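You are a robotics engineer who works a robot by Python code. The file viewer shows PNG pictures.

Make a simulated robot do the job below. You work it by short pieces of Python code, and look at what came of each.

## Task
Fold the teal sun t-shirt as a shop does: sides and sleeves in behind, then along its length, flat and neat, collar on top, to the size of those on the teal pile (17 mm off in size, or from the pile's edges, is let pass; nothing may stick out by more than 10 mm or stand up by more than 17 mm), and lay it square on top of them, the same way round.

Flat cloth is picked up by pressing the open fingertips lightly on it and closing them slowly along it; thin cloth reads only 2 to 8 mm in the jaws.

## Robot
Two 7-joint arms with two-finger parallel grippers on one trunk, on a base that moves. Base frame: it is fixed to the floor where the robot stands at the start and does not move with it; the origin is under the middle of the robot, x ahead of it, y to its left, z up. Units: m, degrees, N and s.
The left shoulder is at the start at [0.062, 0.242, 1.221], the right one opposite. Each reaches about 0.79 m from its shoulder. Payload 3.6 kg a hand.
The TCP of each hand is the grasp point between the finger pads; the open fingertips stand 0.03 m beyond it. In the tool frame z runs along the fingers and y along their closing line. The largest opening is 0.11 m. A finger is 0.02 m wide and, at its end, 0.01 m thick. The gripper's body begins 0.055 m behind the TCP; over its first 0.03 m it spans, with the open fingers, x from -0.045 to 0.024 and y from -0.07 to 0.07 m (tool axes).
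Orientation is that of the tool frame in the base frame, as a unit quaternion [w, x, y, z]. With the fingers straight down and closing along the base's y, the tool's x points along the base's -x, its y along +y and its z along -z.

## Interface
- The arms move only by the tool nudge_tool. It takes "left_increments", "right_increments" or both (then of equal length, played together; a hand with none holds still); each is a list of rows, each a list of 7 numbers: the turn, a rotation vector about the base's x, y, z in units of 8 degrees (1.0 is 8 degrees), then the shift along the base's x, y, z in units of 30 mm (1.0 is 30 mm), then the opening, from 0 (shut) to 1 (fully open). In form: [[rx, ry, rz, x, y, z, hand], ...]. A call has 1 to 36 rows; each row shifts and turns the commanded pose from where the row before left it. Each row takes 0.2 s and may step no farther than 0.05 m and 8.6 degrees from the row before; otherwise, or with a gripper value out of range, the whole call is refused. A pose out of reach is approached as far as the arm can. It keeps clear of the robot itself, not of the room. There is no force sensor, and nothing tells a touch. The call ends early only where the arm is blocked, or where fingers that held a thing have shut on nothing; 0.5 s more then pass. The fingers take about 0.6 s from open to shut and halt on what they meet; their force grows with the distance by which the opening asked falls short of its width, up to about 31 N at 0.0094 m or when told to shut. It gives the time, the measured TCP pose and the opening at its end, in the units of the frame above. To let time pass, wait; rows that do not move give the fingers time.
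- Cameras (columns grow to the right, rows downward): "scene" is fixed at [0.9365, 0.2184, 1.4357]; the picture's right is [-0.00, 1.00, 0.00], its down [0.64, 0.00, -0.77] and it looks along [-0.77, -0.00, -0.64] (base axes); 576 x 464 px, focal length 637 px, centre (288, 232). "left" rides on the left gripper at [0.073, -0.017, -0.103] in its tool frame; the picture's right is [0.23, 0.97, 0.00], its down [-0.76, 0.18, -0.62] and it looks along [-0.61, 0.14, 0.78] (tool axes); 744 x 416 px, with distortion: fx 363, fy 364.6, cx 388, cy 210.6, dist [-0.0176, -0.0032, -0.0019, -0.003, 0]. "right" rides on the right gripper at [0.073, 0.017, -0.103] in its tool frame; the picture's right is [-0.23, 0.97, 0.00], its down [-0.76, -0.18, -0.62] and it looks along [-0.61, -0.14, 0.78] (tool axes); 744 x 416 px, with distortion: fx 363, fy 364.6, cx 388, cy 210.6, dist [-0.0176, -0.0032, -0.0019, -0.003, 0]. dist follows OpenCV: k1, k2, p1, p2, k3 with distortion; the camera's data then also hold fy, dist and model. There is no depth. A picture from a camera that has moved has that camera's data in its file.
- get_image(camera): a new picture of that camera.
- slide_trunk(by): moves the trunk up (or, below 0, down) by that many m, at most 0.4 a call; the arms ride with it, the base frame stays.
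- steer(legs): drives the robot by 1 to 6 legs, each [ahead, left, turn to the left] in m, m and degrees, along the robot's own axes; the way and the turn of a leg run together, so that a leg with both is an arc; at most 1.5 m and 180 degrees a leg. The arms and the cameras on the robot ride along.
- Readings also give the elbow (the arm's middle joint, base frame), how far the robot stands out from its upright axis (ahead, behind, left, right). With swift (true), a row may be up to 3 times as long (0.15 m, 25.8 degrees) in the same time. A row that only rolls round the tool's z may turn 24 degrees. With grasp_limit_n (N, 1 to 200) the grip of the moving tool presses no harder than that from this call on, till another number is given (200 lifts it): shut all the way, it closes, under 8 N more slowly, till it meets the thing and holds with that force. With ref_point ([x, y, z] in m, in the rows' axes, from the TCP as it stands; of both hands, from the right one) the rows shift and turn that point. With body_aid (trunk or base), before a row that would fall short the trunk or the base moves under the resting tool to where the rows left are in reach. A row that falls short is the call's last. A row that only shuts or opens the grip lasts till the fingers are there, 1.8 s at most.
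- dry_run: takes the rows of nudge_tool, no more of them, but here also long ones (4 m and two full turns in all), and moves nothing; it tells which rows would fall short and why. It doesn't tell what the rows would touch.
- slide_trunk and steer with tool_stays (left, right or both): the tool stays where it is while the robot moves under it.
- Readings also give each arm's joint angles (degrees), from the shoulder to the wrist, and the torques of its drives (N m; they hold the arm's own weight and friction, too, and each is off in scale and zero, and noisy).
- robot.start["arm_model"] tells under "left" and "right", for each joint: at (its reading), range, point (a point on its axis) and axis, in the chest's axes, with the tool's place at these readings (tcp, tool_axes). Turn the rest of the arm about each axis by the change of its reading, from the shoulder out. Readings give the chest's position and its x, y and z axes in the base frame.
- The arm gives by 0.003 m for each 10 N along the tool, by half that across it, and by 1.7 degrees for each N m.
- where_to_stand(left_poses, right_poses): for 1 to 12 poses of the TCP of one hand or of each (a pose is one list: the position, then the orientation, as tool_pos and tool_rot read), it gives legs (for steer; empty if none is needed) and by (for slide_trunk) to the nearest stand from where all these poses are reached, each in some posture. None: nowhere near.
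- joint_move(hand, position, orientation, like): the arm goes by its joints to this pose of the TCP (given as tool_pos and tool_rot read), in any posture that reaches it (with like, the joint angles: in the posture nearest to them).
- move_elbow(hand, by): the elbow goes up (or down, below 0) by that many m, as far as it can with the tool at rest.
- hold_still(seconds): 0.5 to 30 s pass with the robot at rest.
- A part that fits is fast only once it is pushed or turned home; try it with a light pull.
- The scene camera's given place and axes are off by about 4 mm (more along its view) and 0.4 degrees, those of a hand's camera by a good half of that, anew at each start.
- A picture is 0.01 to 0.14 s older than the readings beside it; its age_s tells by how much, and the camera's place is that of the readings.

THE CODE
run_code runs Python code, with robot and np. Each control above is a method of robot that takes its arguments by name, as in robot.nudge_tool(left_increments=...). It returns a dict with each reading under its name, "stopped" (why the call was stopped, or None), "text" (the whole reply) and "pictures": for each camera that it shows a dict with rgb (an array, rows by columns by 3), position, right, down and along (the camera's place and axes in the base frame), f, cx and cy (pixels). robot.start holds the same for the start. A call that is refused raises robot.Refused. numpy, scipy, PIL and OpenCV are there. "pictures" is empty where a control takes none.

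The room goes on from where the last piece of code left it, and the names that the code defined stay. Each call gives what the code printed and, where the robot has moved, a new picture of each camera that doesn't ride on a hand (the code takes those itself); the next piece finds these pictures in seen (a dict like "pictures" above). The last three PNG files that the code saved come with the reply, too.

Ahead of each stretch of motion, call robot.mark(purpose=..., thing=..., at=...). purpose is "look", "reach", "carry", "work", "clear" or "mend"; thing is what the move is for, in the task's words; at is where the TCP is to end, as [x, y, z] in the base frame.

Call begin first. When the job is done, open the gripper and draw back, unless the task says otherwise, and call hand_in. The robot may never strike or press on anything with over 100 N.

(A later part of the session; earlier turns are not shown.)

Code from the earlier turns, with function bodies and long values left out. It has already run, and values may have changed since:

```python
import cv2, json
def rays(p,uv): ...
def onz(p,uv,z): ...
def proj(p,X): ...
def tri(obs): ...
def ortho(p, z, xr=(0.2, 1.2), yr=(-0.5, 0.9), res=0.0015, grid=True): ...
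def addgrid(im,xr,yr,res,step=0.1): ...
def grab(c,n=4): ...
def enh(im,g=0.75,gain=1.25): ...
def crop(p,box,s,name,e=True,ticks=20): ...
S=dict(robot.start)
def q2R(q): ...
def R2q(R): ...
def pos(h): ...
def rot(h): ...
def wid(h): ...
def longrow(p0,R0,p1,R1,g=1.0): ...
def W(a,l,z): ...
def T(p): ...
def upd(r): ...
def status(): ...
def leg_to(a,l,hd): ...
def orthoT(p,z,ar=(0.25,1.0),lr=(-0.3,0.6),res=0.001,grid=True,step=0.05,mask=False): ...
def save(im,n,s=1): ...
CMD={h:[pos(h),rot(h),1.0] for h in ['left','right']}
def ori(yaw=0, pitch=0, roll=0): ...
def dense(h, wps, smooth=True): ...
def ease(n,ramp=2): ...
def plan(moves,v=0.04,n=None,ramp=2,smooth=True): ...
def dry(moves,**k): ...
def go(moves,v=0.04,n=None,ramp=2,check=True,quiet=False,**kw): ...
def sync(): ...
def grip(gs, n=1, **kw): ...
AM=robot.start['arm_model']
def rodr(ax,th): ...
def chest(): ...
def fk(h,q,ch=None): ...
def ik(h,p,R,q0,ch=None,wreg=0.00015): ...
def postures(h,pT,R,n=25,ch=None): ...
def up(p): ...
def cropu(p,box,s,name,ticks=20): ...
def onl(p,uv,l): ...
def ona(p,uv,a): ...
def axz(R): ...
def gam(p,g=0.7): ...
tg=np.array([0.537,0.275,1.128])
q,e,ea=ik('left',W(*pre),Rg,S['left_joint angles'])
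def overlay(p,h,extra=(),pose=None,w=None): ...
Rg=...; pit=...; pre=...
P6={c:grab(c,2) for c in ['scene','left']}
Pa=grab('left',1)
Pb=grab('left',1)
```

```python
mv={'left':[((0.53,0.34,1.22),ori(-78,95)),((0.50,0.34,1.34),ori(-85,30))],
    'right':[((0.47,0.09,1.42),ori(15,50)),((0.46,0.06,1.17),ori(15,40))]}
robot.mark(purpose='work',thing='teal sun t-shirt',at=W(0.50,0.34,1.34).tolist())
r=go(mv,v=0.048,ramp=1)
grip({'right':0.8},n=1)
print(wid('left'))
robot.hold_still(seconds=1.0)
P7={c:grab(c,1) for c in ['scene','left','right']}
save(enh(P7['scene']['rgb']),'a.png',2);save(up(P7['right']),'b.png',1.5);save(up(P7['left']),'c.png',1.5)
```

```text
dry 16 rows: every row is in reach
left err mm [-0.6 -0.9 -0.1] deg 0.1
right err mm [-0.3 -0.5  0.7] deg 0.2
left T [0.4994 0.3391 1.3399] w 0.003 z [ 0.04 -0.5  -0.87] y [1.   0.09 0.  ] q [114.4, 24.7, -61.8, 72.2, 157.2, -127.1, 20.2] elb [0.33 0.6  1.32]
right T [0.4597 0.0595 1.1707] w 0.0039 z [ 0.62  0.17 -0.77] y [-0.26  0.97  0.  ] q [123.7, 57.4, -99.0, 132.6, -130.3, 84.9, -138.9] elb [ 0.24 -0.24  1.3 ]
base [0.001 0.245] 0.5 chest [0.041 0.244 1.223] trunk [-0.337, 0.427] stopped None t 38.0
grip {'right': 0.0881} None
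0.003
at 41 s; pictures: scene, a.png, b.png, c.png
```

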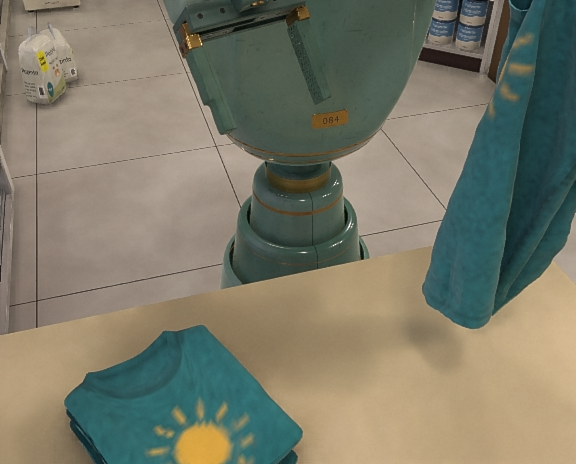

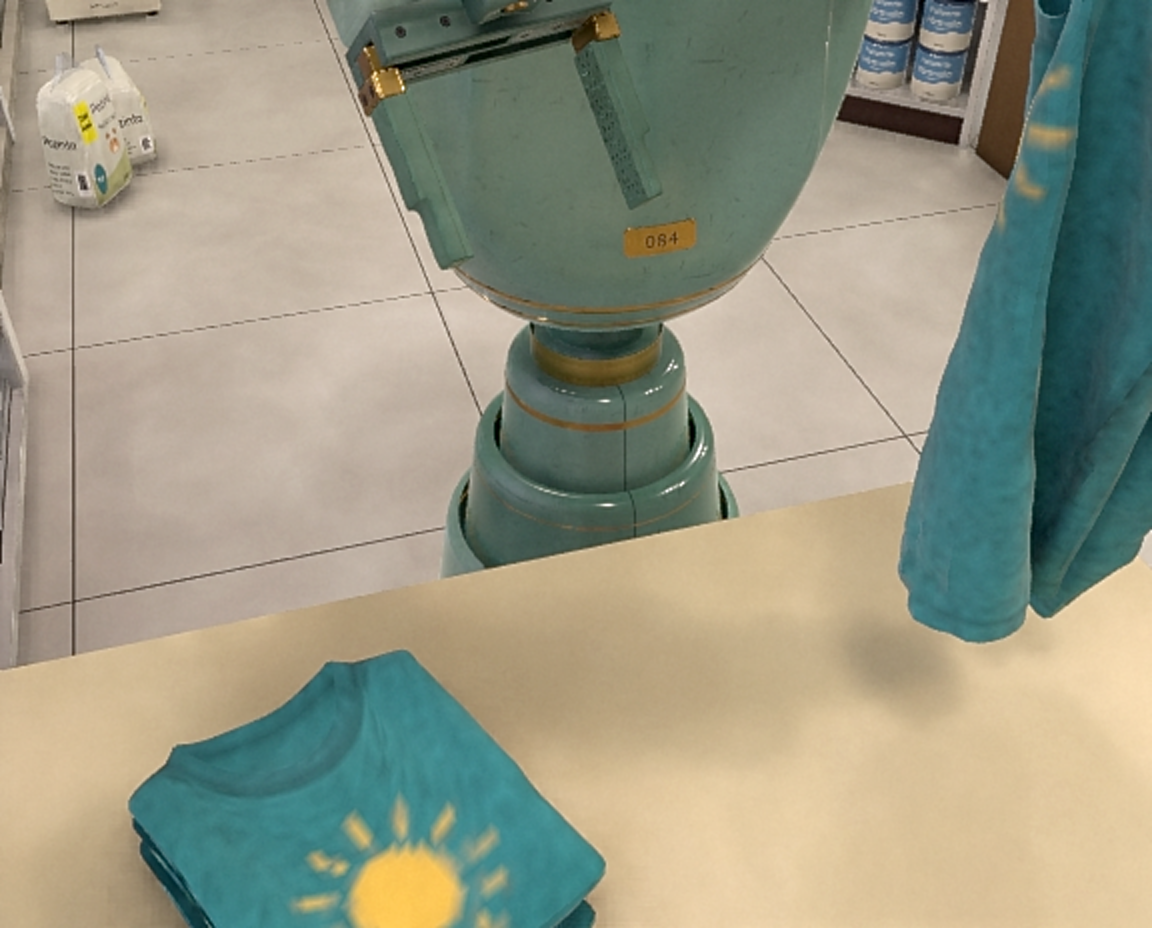

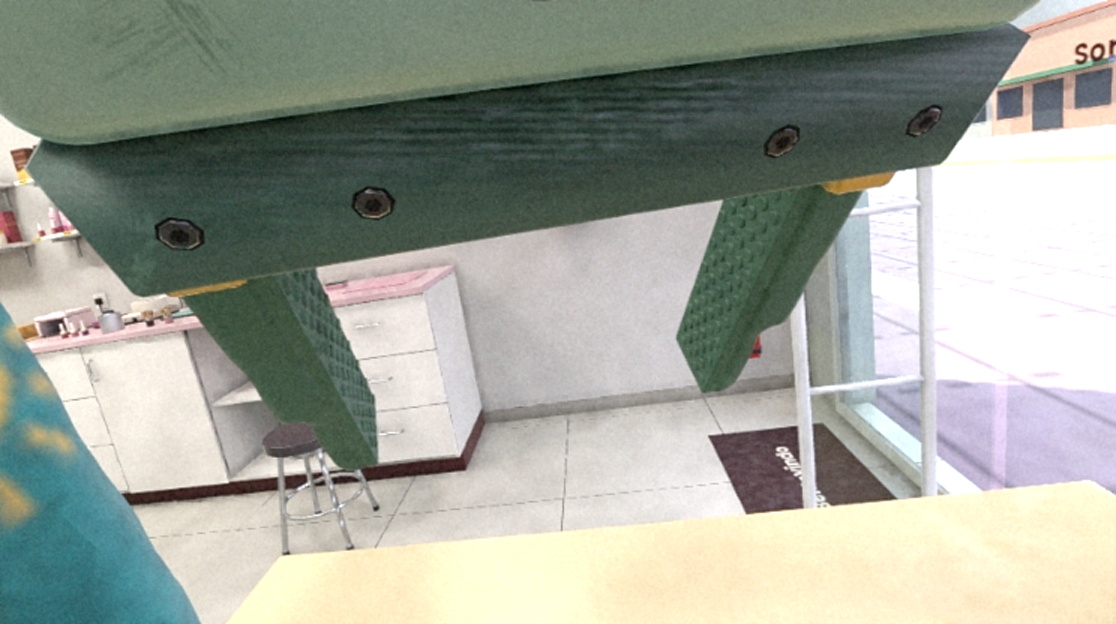

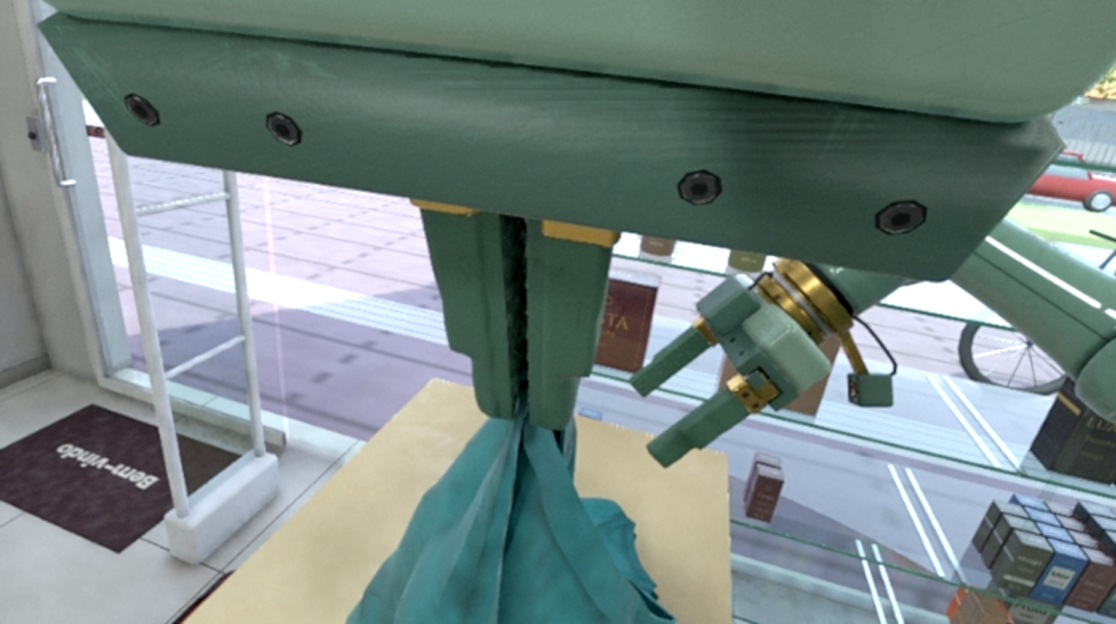

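```python
def margin(h,q):
    rg=np.array(AM[h]['range']);return np.min(np.minimum(q-rg[:,0],rg[:,1]-q))
def sweep(h,q0,pT,pit=0,ch=None):
    res={}
    qb,e,ea=ik(h,W(*pT),ori(0,pit),q0,ch)
    for sg in(1,-1):
        q=qb
        for y in range(0,181,15):
            q,e,ea=ik(h,W(*pT),ori(sg*y,pit),q,ch)
            if e>0.003 or ea>1.5:break
            res[sg*y]=q.round(0)
    return res
for nm,q0 in [('fam1',[62,26,-74,81,91,-102,85]),('fam2',[84,25,-109,82,-120,76,-141])]:
    for pT,pit in [((0.5,0.15,0.83),0),((0.4,0.35,0.83),0),((0.5,0.15,1.25),20),((0.5,0.15,1.25),60)]:
        s=sweep('right',q0,pT,pit);ks=sorted(s)
        print(nm,pT,pit,ks[0] if ks else None,ks[-1] if ks else None,s.get(90),s.get(0))
postures('right',(0.46,0.02,1.25),ori(80,45),n=30)
P7={c:grab(c,1) for c in ['scene','left']}
crop(P7['scene'],(400,0,576,350),3,'a.png')
```

```text
fam1 (0.5, 0.15, 0.83) 0 -90 180 [  63.   20.  -75.   78.   91. -103.   -2.] [  63.   20.  -75.   78.   91. -103.   88.]
fam1 (0.4, 0.35, 0.83) 0 -75 180 [  62.   -8.  -85.   70.   88. -106.   21.] [  61.   -8.  -83.   70.   87. -107.  111.]
fam1 (0.5, 0.15, 1.25) 20 -75 105 [  99.   23.  -53.   82.  154. -143.   31.] [ 119.   26.  -81.   94.  136. -124.  113.]
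fam1 (0.5, 0.15, 1.25) 60 -75 105 [  77.   33.  -35.   93.  140. -101.    1.] [ 103.   30.  -71.  124.   93. -131.  128.]
fam2 (0.5, 0.15, 0.83) 0 -180 30 None [  84.   19. -108.   78. -120.   77. -138.]
fam2 (0.4, 0.35, 0.83) 0 -180 60 None [  79.   -9. -108.   70. -126.   84. -119.]
fam2 (0.5, 0.15, 1.25) 20 -180 15 None [ 131.   26.  -97.   94. -111.  107. -146.]
fam2 (0.5, 0.15, 1.25) 60 -90 45 None [ 129.   32.  -99.  124. -154.  103. -116.]
42 [112.  64. -79. 102. -78.  91. 117.] [ 0.22 -0.26  1.27]
42 [ 85.  57. -42. 102. -99. 109. 117.] [ 0.25 -0.25  1.2 ]
20 [-19. 127.  34. 102. -38.  70.  99.] [ 0.18 -0.24  1.39]
16 [-15. 131.  27. 102. -31.  68.  93.] [ 0.17 -0.22  1.41]
15 [-14. 132.  25. 102. -28.  68.  91.] [ 0.17 -0.22  1.42]
13 [  83.   56.  -40.  102.  151. -111.    9.] [ 0.26 -0.24  1.2 ]
12 [  90.   59.  -49.  102.  152. -105.    3.] [ 0.25 -0.25  1.22]
11 [  94.   61.  -55.  102.  153. -101.    0.] [ 0.24 -0.26  1.23]
11 [  73.   44.  -20.  102.  153. -132.   26.] [ 0.29 -0.21  1.15]
9 [-11. 138.  17. 102. -19.  67.  84.] [ 0.17 -0.2   1.44]
6 [158. -15. 141. 102.  29. 116.  11.] [0.23 0.07 1.48]
4 [154. -19. 135. 102.  28. 125.   3.] [0.24 0.09 1.46]
3 [ -11.  139.   16.  102. -161.  -67.  -60.] [ 0.17 -0.2   1.44]
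2 [ 152.  -21.  133.  102.  -61. -128.  -87.] [0.25 0.1  1.46]
2 [ -11.  138.   17.  102. -162.  -67.  -59.] [ 0.17 -0.2   1.44]
1 [-46. 116.  72. 102. 163. -81. -21.] [ 0.2  -0.26  1.31]
1 [151. -22. 130. 102.  27. 132.  -2.] [0.25 0.1  1.45]
1 [151. -22. 130. 102.  27. 132.  -2.] [0.25 0.1  1.45]
1 [ -12.  138.   18.  102. -163.  -67.  -59.] [ 0.17 -0.2   1.44]
1 [ 151.  -22.  130.  102.  -57. -132.  -86.] [0.25 0.1  1.45]
at 44 s; pictures: a.png
```

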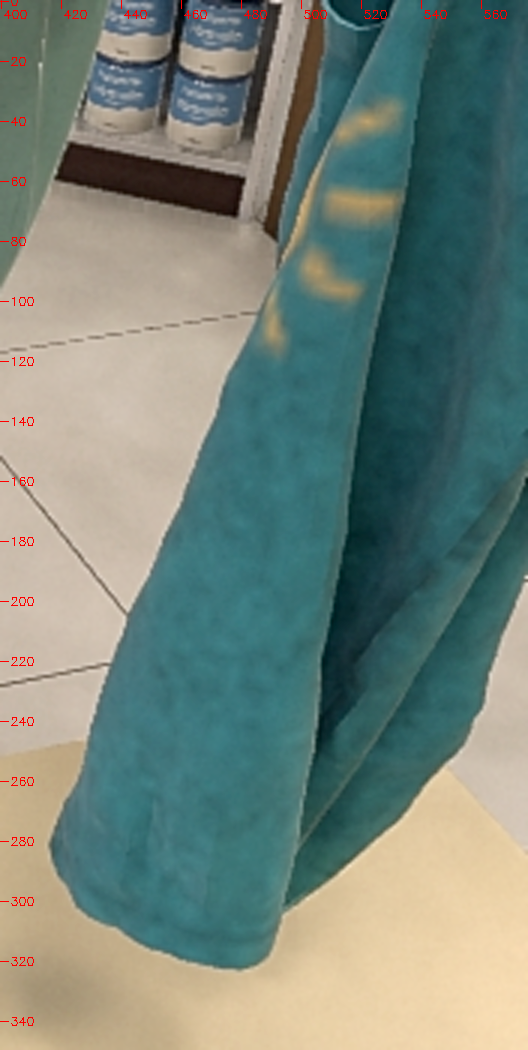

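```python
pT=(0.43,0.06,1.26);Rr=ori(72,42)
q,e,ea=ik('right',W(*pT),Rr,[100,50,-65,102,140,-105,10]);print(q.round(0),e,ea)
robot.mark(purpose='reach',thing='other shoulder of the teal sun t-shirt',at=W(*pT).tolist())
r=upd(robot.joint_move(hand='right',position=W(*pT).tolist(),orientation=R2q(Rr),like=[float(x) for x in q]))
CMD['right']=[pos('right'),rot('right'),CMD['right'][2]];status()
P8={c:grab(c,1) for c in ['scene','left','right']}
save(up(P8['right']),'b.png',2)
```

```text
[101.  60. -59. 113. 145. -95.  17.] 1.3804279068503038e-05 0.001643280488085533
left T [0.4992 0.3387 1.3398] w 0.003 z [ 0.05 -0.5  -0.87] y [1.   0.09 0.  ] q [114.2, 24.8, -61.6, 72.4, 157.0, -126.9, 20.1] elb [0.33 0.6  1.32]
right T [0.43   0.0592 1.2603] w 0.0881 z [ 0.21  0.64 -0.74] y [-0.95  0.31  0.  ] q [99.8, 60.4, -57.8, 113.4, 144.8, -95.5, 17.5] elb [ 0.24 -0.25  1.25]
base [0.001 0.245] 0.5 chest [0.041 0.244 1.223] trunk [-0.337, 0.427] stopped None t 49.7
at 50 s; pictures: scene, b.png
```

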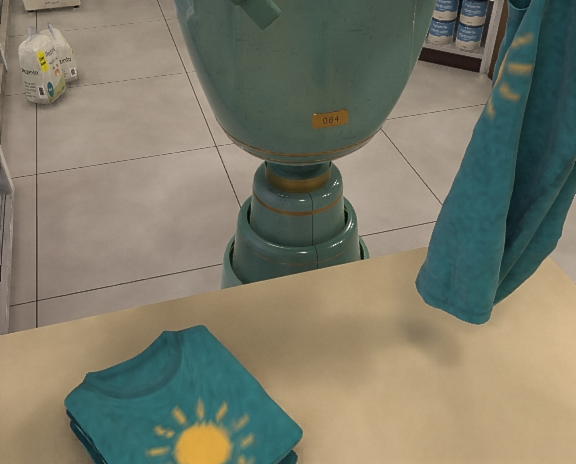

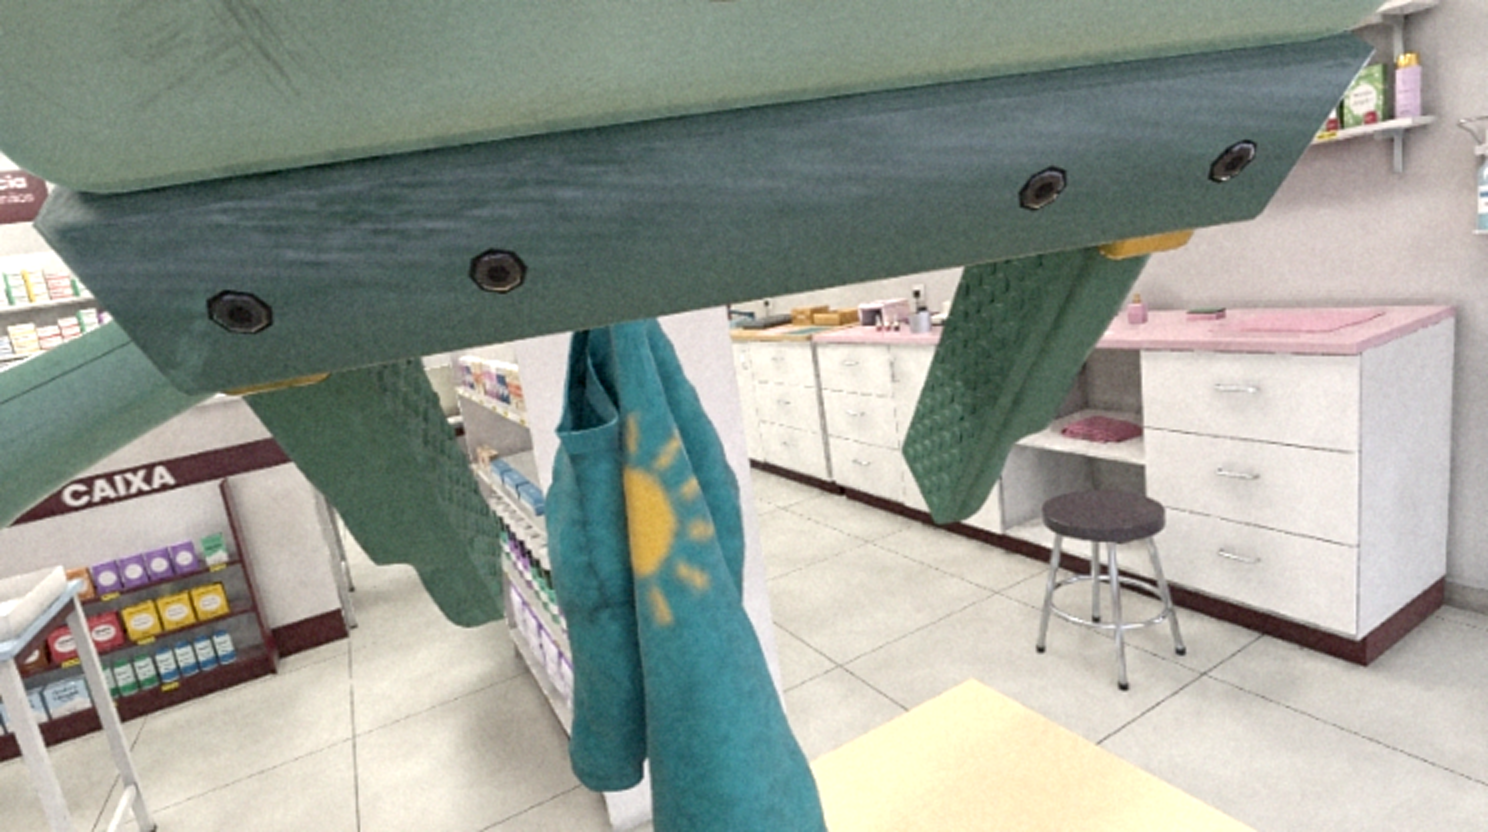

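```python
P8={c:grab(c,2) for c in ['scene','left','right']}
cropu(P8['right'],(340,10,500,270),4,'a.png')
cropu(P8['right'],(400,90,490,260),6,'b.png')
crop(P8['scene'],(470,0,576,130),7,'c.png')
X,e=tri([(P8['scene'],(519,9)),(P8['right'],(450,199))]);print(T(X).round(3),e)
print(onl(P8['right'],[(465,199),(436,204),(470,150),(450,110),(440,22),(450,250)],0.32).round(3))
```

```text
[0.477 0.296 1.222] [array([-0.1,  0.2]), array([0.1, 0.2])]
[[0.468 0.32  1.221]
 [0.501 0.32  1.219]
 [0.453 0.32  1.172]
 [0.466 0.32  1.122]
 [0.457 0.32  1.017]
 [0.494 0.32  1.27 ]]
at 50 s; pictures: a.png, b.png, c.png
```

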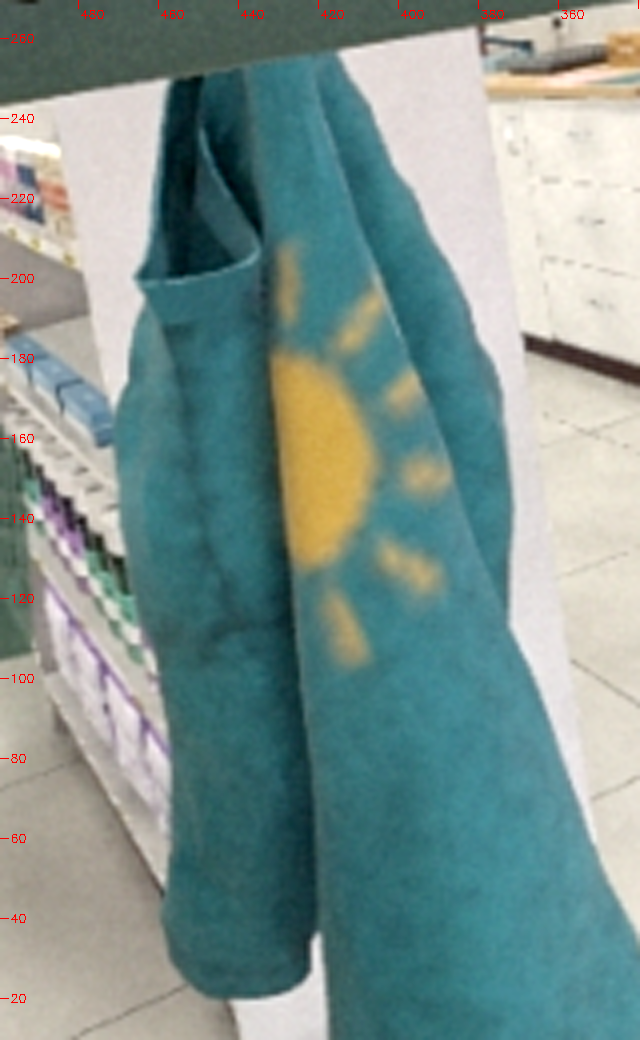

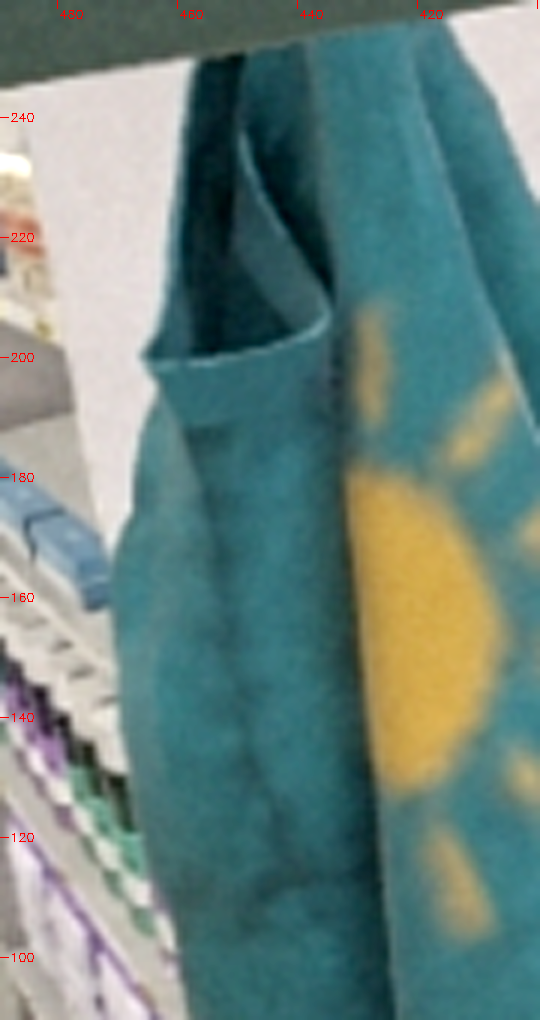

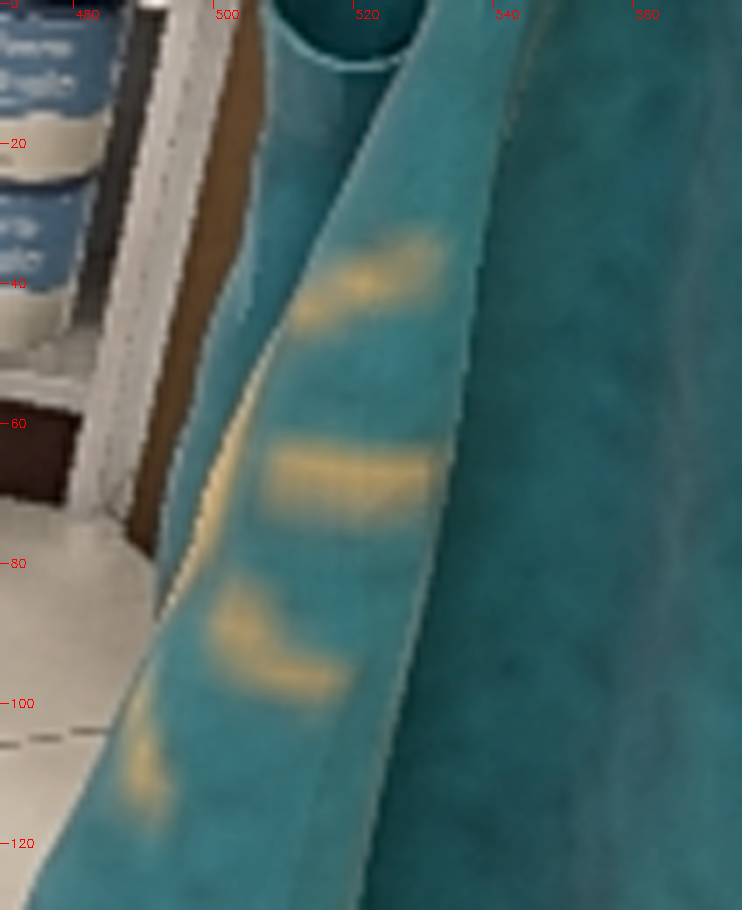

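```python
print(ona(P8['scene'],[(493,80),(497,55),(505,35),(507,5)],0.468).round(3))
tg=np.array([0.465,0.30,1.14])
for yaw,pit in [(65,80),(65,70),(72,70)]:
    Rg=ori(yaw,pit);pre=tg-0.09*axz(Rg)
    if dry({'right':[(pre,Rg,0.4),(tg,Rg,0.4)]}):break
robot.mark(purpose='reach',thing='other shoulder of the teal sun t-shirt',at=W(*tg).tolist())
r=go({'right':[(pre,Rg,0.4)]},v=0.046,ramp=1)
P9={c:grab(c,2) for c in ['scene','right']}
cropu(overlay(P9['right'],'right',[tg],(W(*tg),Rg)),(250,0,520,270),4,'a.png')
crop(overlay(P9['scene'],'right',[tg]),(370,0,576,240),4,'b.png')
```

```text
[[0.468 0.292 1.149]
 [0.468 0.291 1.175]
 [0.468 0.294 1.194]
 [0.468 0.289 1.223]]
dry 10 rows: every row is in reach
dry 6 rows: every row is in reach
right err mm [-0.2  0.7  0.4] deg 0.3
left T [0.4994 0.3388 1.3397] w 0.003 z [ 0.05 -0.5  -0.87] y [1.   0.09 0.  ] q [114.2, 24.8, -61.6, 72.4, 157.0, -126.9, 20.1] elb [0.33 0.6  1.32]
right T [0.4274 0.2204 1.156 ] w 0.0442 z [ 0.42  0.89 -0.17] y [-0.91  0.42 -0.  ] q [58.2, 46.6, -53.8, 133.7, 63.8, -38.7, 29.6] elb [ 0.26 -0.21  1.09]
base [0.001 0.245] 0.5 chest [0.041 0.244 1.223] trunk [-0.337, 0.427] stopped None t 51.8
at 52 s; pictures: scene, a.png, b.png
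```

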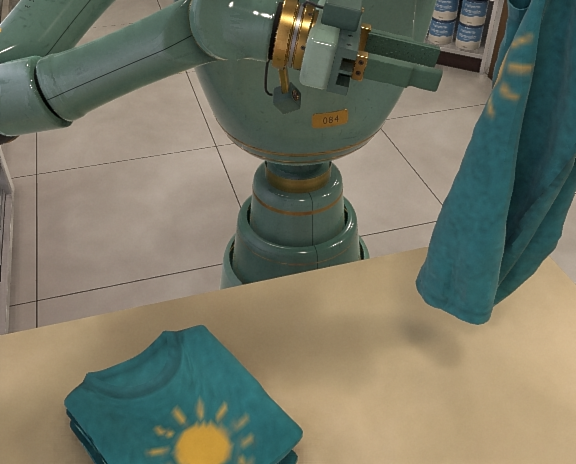

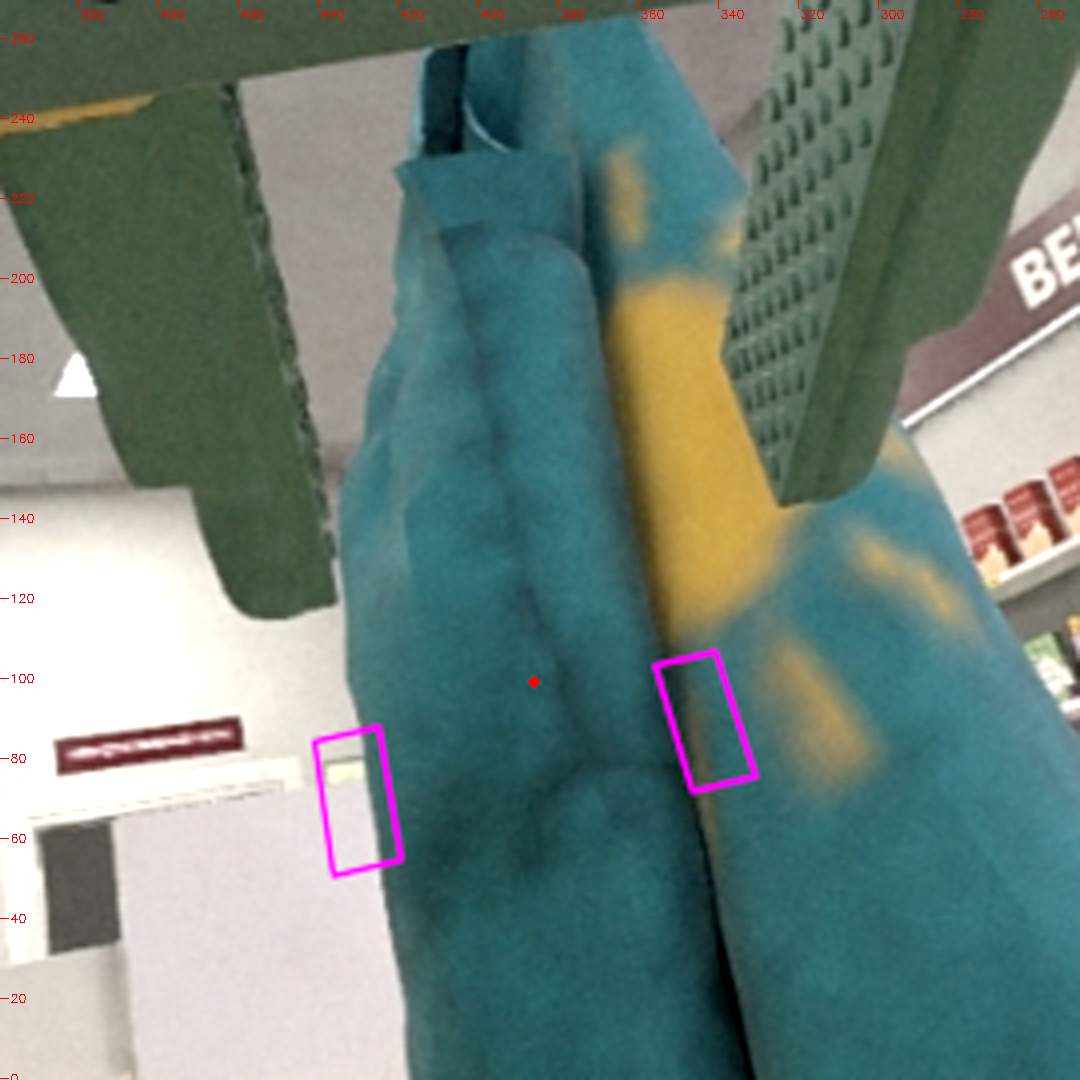

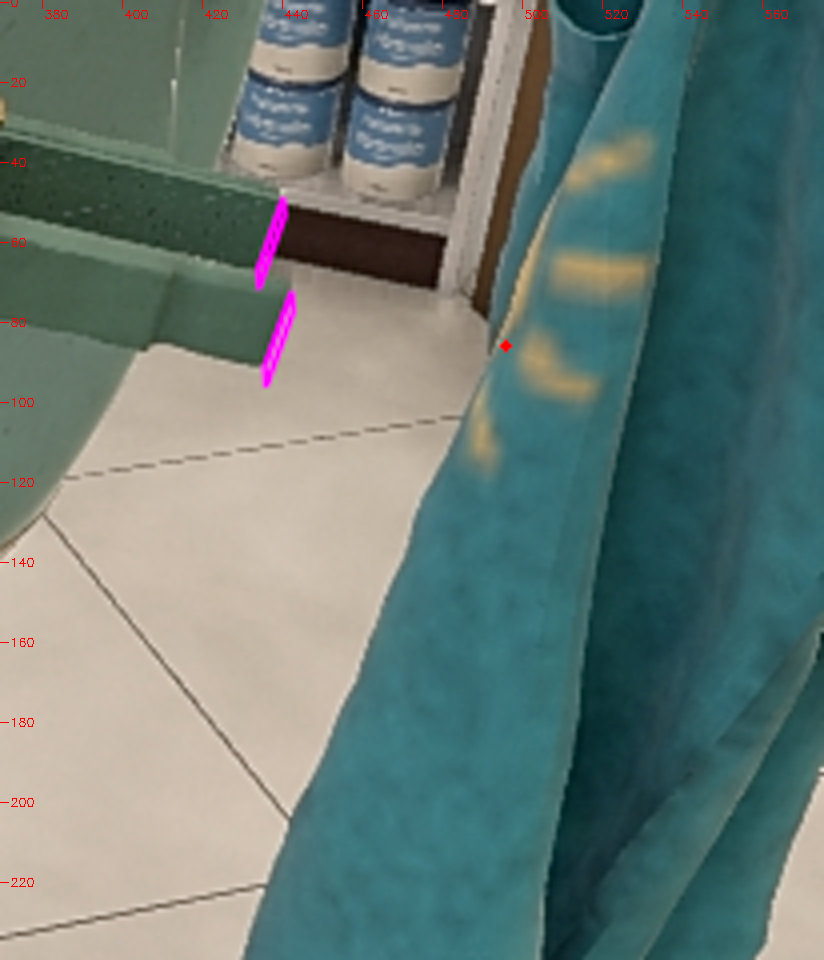

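```python
for u0,u1 in [((441,112),(374,80)),((465,200),(420,228)),((463,160),(418,135)),((436,204),(376,229)),((448,105),(388,55)),((471,160),(434,140)),((432,128),(353,110))]:
    X,e=tri([(P8['right'],u0),(P9['right'],u1)]);print(u1,T(X).round(3),e)
def contrast(p,box,s,name,flip=True):
    x0,y0,x1,y1=box;g=p['rgb'][y0:y1,x0:x1].astype(np.float32)
    m=(g[...,1]>g[...,0]*1.25)&(g[...,2]>g[...,0]*1.25)
    y=cv2.GaussianBlur(g[...,1:].mean(2),(0,0),0.8);lo,hi=np.percentile(y[m],[2,99.5])
    q=dict(p);im=p['rgb'].copy();v=np.clip((y-lo)/(hi-lo),0,1)**1.2*200+10
    im[y0:y1,x0:x1]=np.where(m[...,None],v[...,None],g*0.6).astype(np.uint8);q['rgb']=im
    (cropu if flip else crop)(q,box,s,name)
P9['right']=grab('right',6)
contrast(P9['right'],(320,0,460,260),4,'a.png')
```

```text
(374, 80) [0.47  0.3   1.129] [array([0.4, 0.1]), array([-0.7, -0.2])]
(420, 228) [0.464 0.303 1.225] [array([0.7, 0.1]), array([-1. , -0.2])]
(418, 135) [0.467 0.337 1.174] [array([-0.9, -0.2]), array([1.6, 0.3])]
(376, 229) [0.492 0.295 1.224] [array([0.2, 0. ]), array([-0.2, -0. ])]
(388, 55) [0.464 0.311 1.12 ] [array([0.2, 0. ]), array([-0.4, -0.1])]
(434, 140) [0.457 0.336 1.178] [array([ 0.1, -0. ]), array([-0.2, -0. ])]
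(353, 110) [0.483 0.296 1.144] [array([-1.4, -0.5]), array([2.7, 0.7])]
at 52 s; pictures: a.png
```

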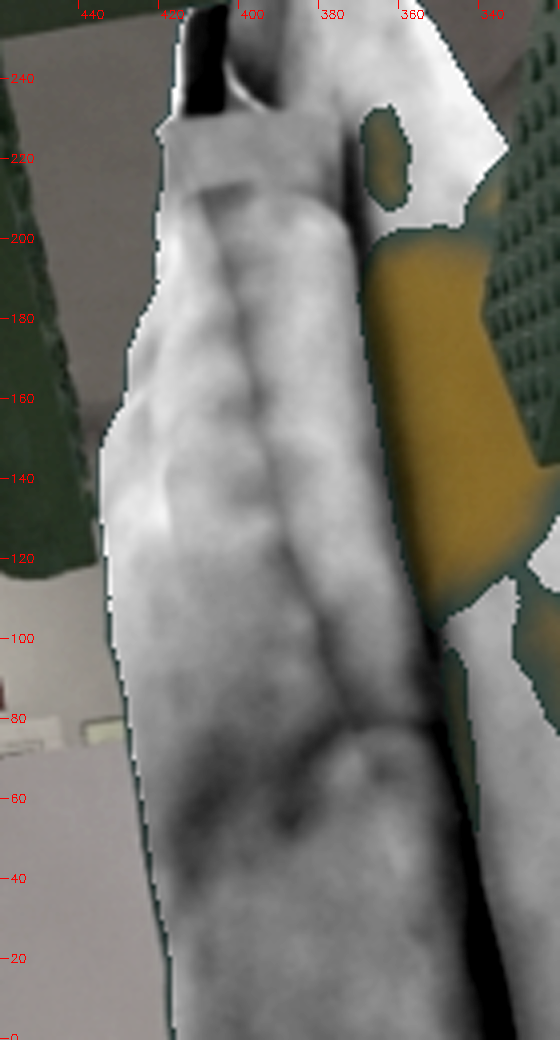

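```python
Rg=ori(78,80);tg=np.array([0.467,0.299,1.139])
r=go({'right':[(tg-0.045*axz(Rg),Rg,0.31),(tg,Rg,0.31)]},v=0.03,ramp=1)
Pa={c:grab(c,1) for c in ['scene','right']}
cropu(Pa['right'],(250,0,520,270),4,'a.png')
crop(Pa['scene'],(400,0,576,200),4,'b.png')
```

```text
dry 6 rows: every row is in reach
right err mm [-0.4  1.2  0.2] deg 0.3
left T [0.4996 0.339  1.3396] w 0.003 z [ 0.05 -0.5  -0.87] y [1.   0.09 0.  ] q [114.3, 24.8, -61.7, 72.3, 157.1, -127.0, 20.1] elb [0.33 0.6  1.32]
right T [0.4666 0.3002 1.1392] w 0.0317 z [ 0.2   0.96 -0.18] y [-0.98  0.21 -0.  ] q [70.3, 33.0, -67.0, 111.9, 92.1, -29.7, -4.9] elb [ 0.32 -0.14  1.11]
base [0.001 0.245] 0.5 chest [0.042 0.244 1.223] trunk [-0.337, 0.427] stopped None t 53.6
at 54 s; pictures: scene, a.png, b.png
```

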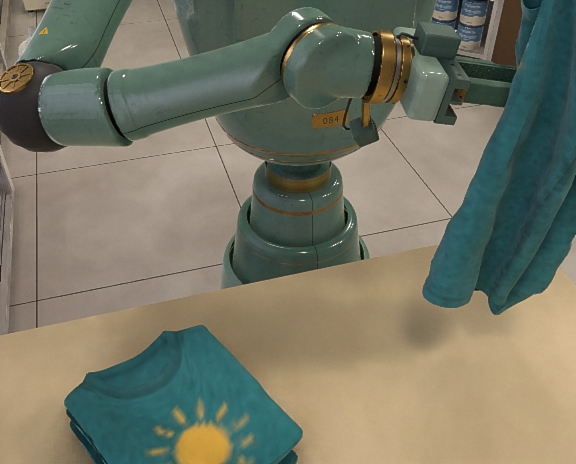

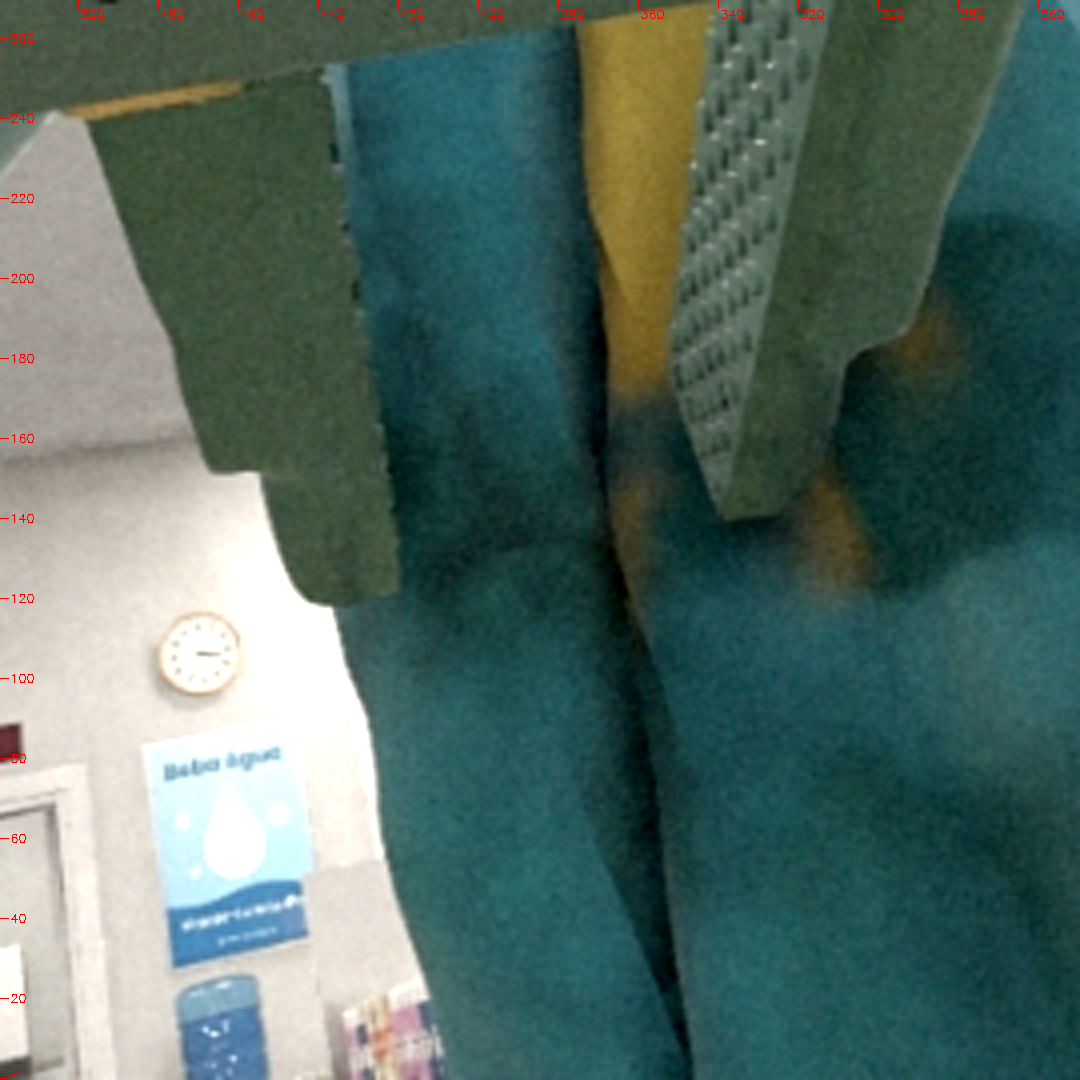

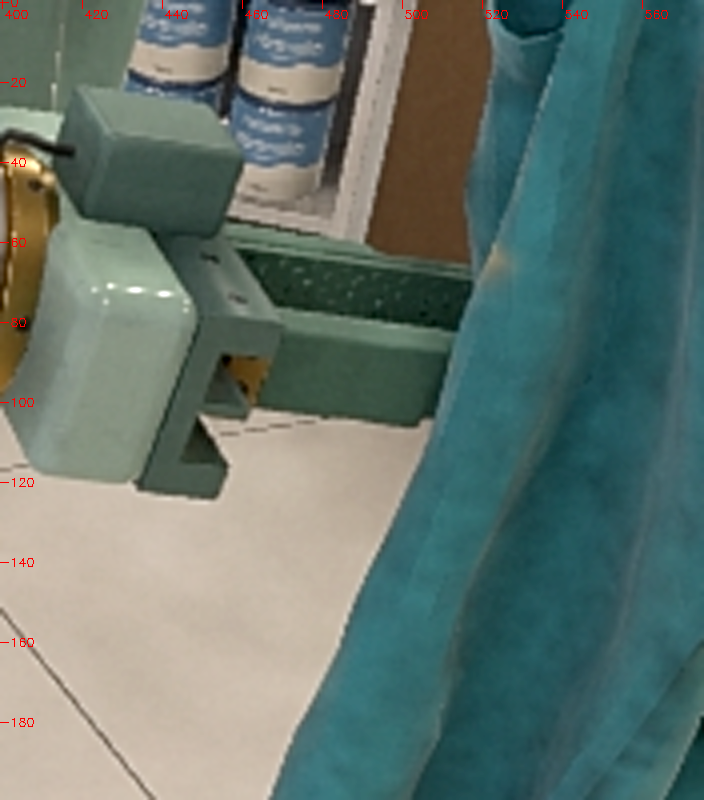

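```python
Rg=ori(76,80);tg=np.array([0.455,0.305,1.139])
robot.mark(purpose='mend',thing='other shoulder of the teal sun t-shirt',at=W(*tg).tolist())
r=go({'right':[((0.452,0.275,1.143),Rg,0.36),(tg,Rg,0.36)]},n=4,ramp=0)
Pa={c:grab(c,1) for c in ['scene','right']}
cropu(Pa['right'],(250,0,520,270),4,'a.png')
crop(Pa['scene'],(400,0,576,200),4,'b.png')
```

```text
dry 4 rows: every row is in reach
right err mm [-0.2  0.8  0. ] deg 0.4
left T [0.4993 0.3389 1.3399] w 0.003 z [ 0.05 -0.5  -0.87] y [1.   0.09 0.  ] q [114.3, 24.8, -61.7, 72.4, 157.1, -126.9, 20.1] elb [0.33 0.6  1.32]
right T [0.4548 0.3058 1.139 ] w 0.0398 z [ 0.23  0.96 -0.18] y [-0.97  0.24  0.  ] q [69.1, 32.6, -66.8, 115.4, 80.3, -30.4, 7.0] elb [ 0.32 -0.14  1.1 ]
base [0.001 0.245] 0.5 chest [0.042 0.244 1.223] trunk [-0.337, 0.427] stopped None t 55.5
at 56 s; pictures: scene, a.png, b.png
```

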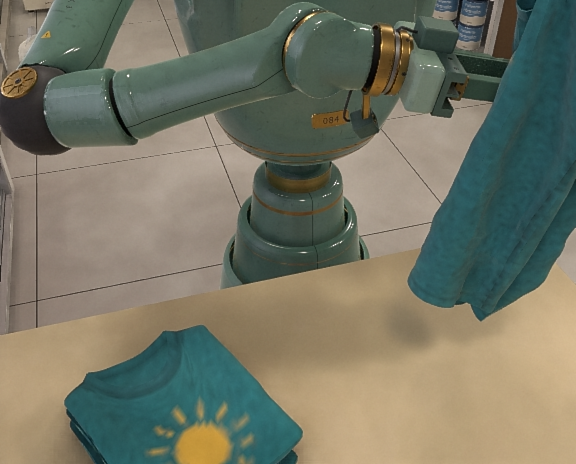

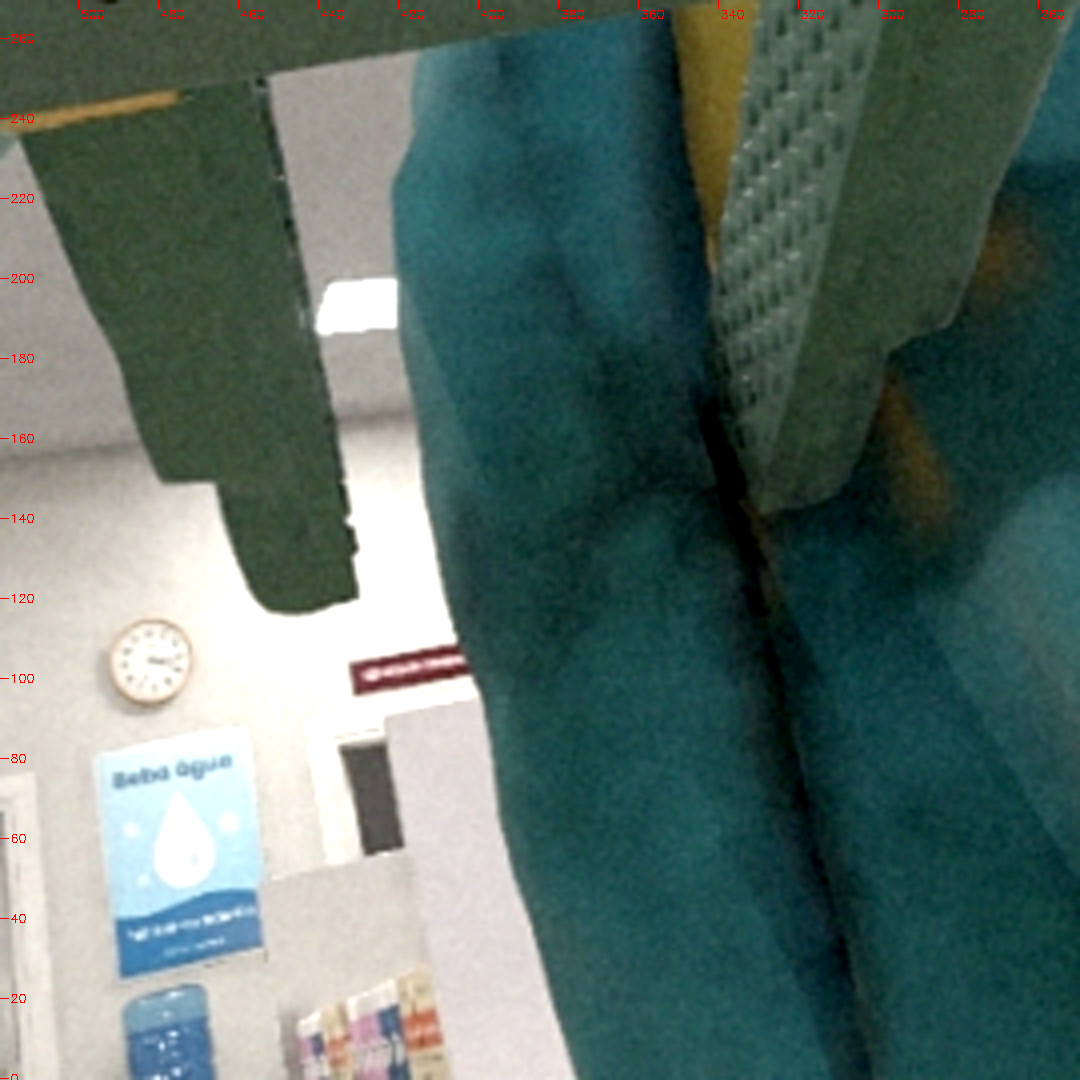

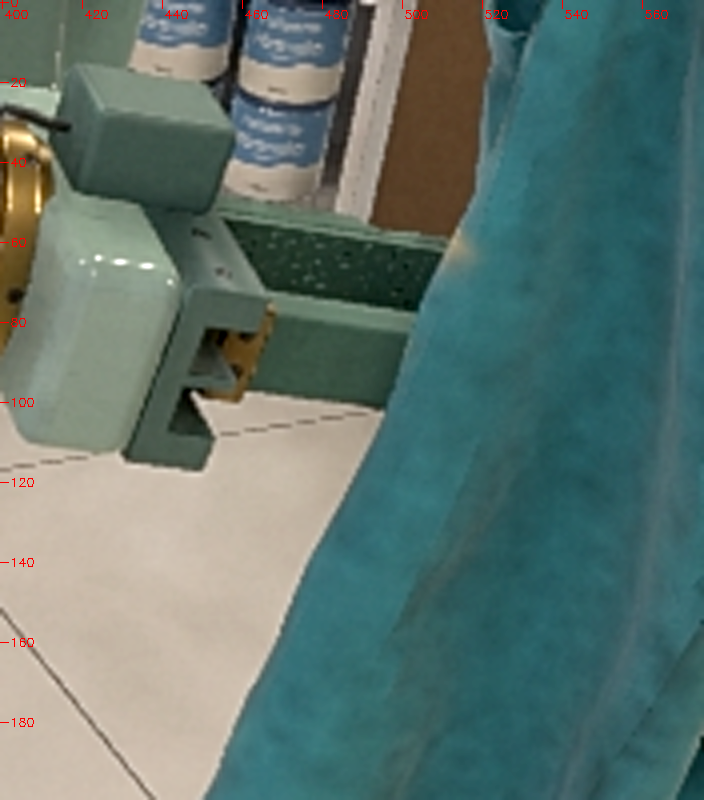

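```python
robot.mark(purpose='reach',thing='other shoulder of the teal sun t-shirt',at=W(0.468,0.318,1.138).tolist())
r=go({'right':[((0.458,0.320,1.137),Rg,0.33),((0.466,0.321,1.137),Rg,0.12),((0.468,0.321,1.137),Rg,0.0)]},n=4,ramp=0)
grip({'right':0.0})
Pa={c:grab(c,1) for c in ['scene','right']}
cropu(Pa['right'],(250,0,520,270),4,'a.png')
```

```text
dry 4 rows: every row is in reach
right err mm [-0.   0.6 -0.2] deg 0.5
left T [0.4994 0.3387 1.3398] w 0.003 z [ 0.05 -0.5  -0.87] y [1.   0.09 0.  ] q [114.3, 24.8, -61.6, 72.4, 157.1, -126.9, 20.1] elb [0.33 0.6  1.32]
right T [0.468  0.3216 1.1368] w 0.0023 z [ 0.24  0.95 -0.18] y [-0.97  0.24 -0.  ] q [70.0, 29.2, -67.6, 111.2, 80.3, -30.2, 5.7] elb [ 0.32 -0.12  1.1 ]
base [0.001 0.245] 0.5 chest [0.042 0.244 1.223] trunk [-0.337, 0.427] stopped None t 57.3
grip {'right': 0.0023} None
at 58 s; pictures: scene, a.png
```

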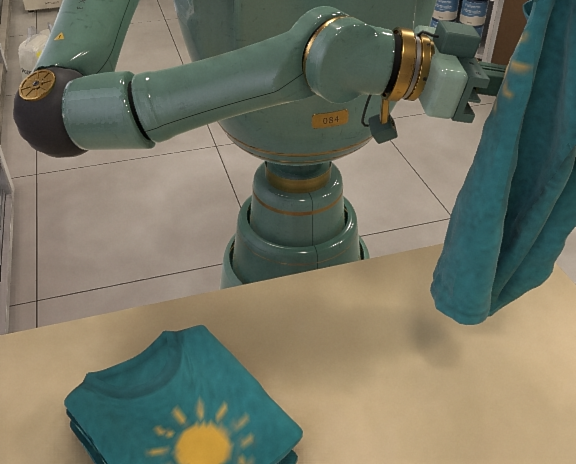

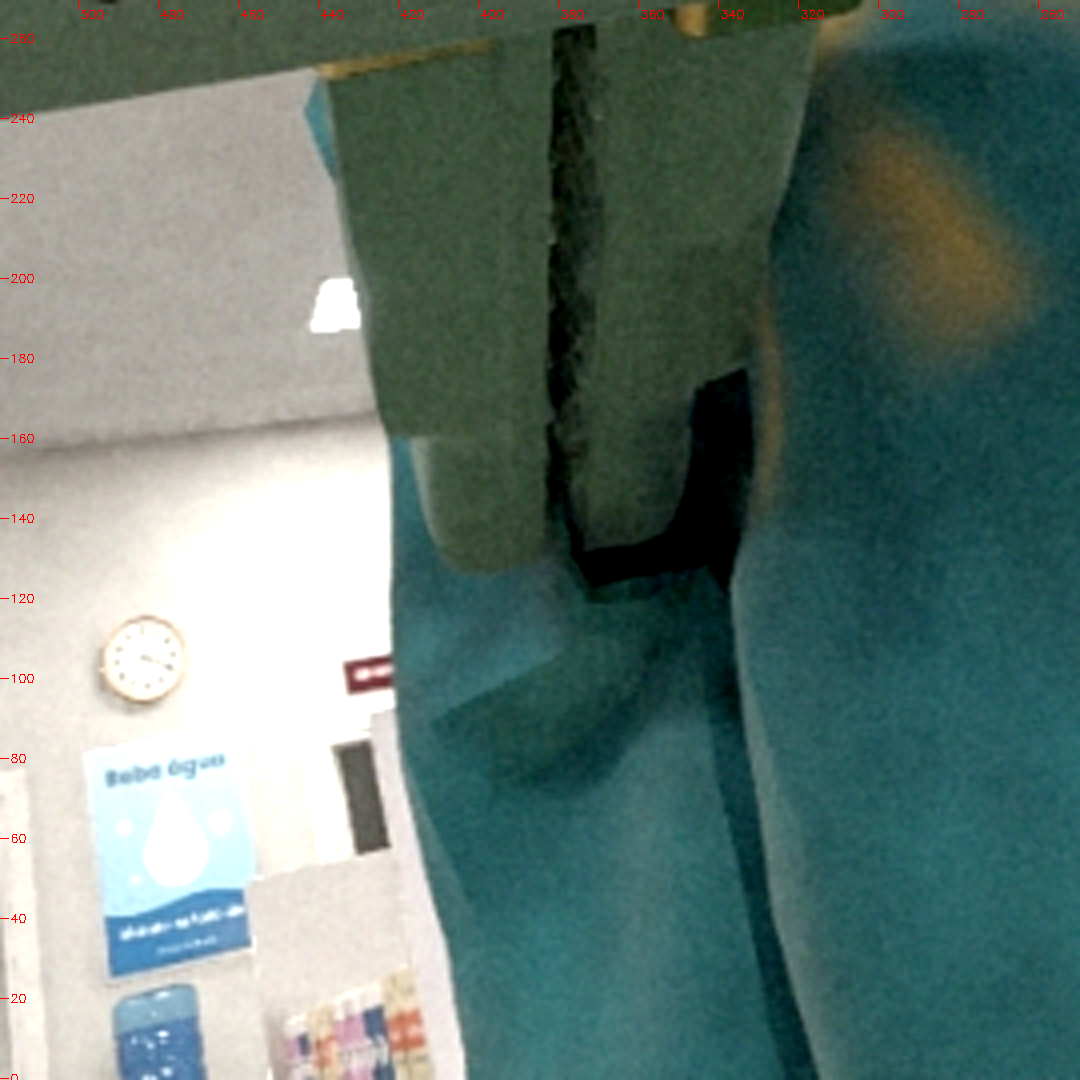

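```python
def tipwp(tip,R,g=None): return (np.array(tip)-0.028*axz(R),R,g)
def tip(h): return T(pos(h))+0.028*axz(rot(h))
print(tip('left'),tip('right'),np.linalg.norm(tip('left')-tip('right')))
for pl_,pr_ in [(10,10),(15,15),(20,20),(25,25)]:
    mv={'left':[tipwp((0.465,0.325,1.28),ori(-88,22)),tipwp((0.43,0.305,1.235),ori(-90,pl_))],
        'right':[tipwp((0.45,0.20,1.155),ori(84,48)),tipwp((0.43,0.12,1.215),ori(90,pr_))]}
    if dry(mv):break
robot.mark(purpose='work',thing='teal sun t-shirt',at=W(0.43,0.12,1.24).tolist())
r=go(mv,v=0.04)
robot.hold_still(seconds=1.0)
Pa={c:grab(c,1) for c in ['scene','left','right']}
save(enh(Pa['scene']['rgb']),'a.png',2);save(up(Pa['right']),'b.png',1.5);save(up(Pa['left']),'c.png',1.5)
```

```text
[0.50058293 0.32487399 1.31557776] [0.47437989 0.34841867 1.13197849] 0.18694823893944845
dry 13 rows: every row is in reach
dry 13 rows: every row is in reach
left err mm [-0.8 -1.9  0.3] deg 0.4
right err mm [0.2 1.2 0.1] deg 0.4
left T [0.4292 0.308  1.2629] w 0.003 z [-0.   -0.18 -0.98] y [ 1.  0. -0.] q [116.7, 23.6, -73.8, 92.2, 159.6, -128.3, 31.7] elb [0.33 0.59 1.33]
right T [0.4302 0.1163 1.2427] w 0.0023 z [ 0.    0.17 -0.99] y [-1. -0. -0.] q [124.3, 37.2, -87.2, 100.3, 158.9, -117.5, 17.6] elb [ 0.3  -0.16  1.35]
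base [0.001 0.245] 0.5 chest [0.041 0.244 1.223] trunk [-0.337, 0.427] stopped None t 62.4
at 64 s; pictures: scene, a.png, b.png, c.png
```

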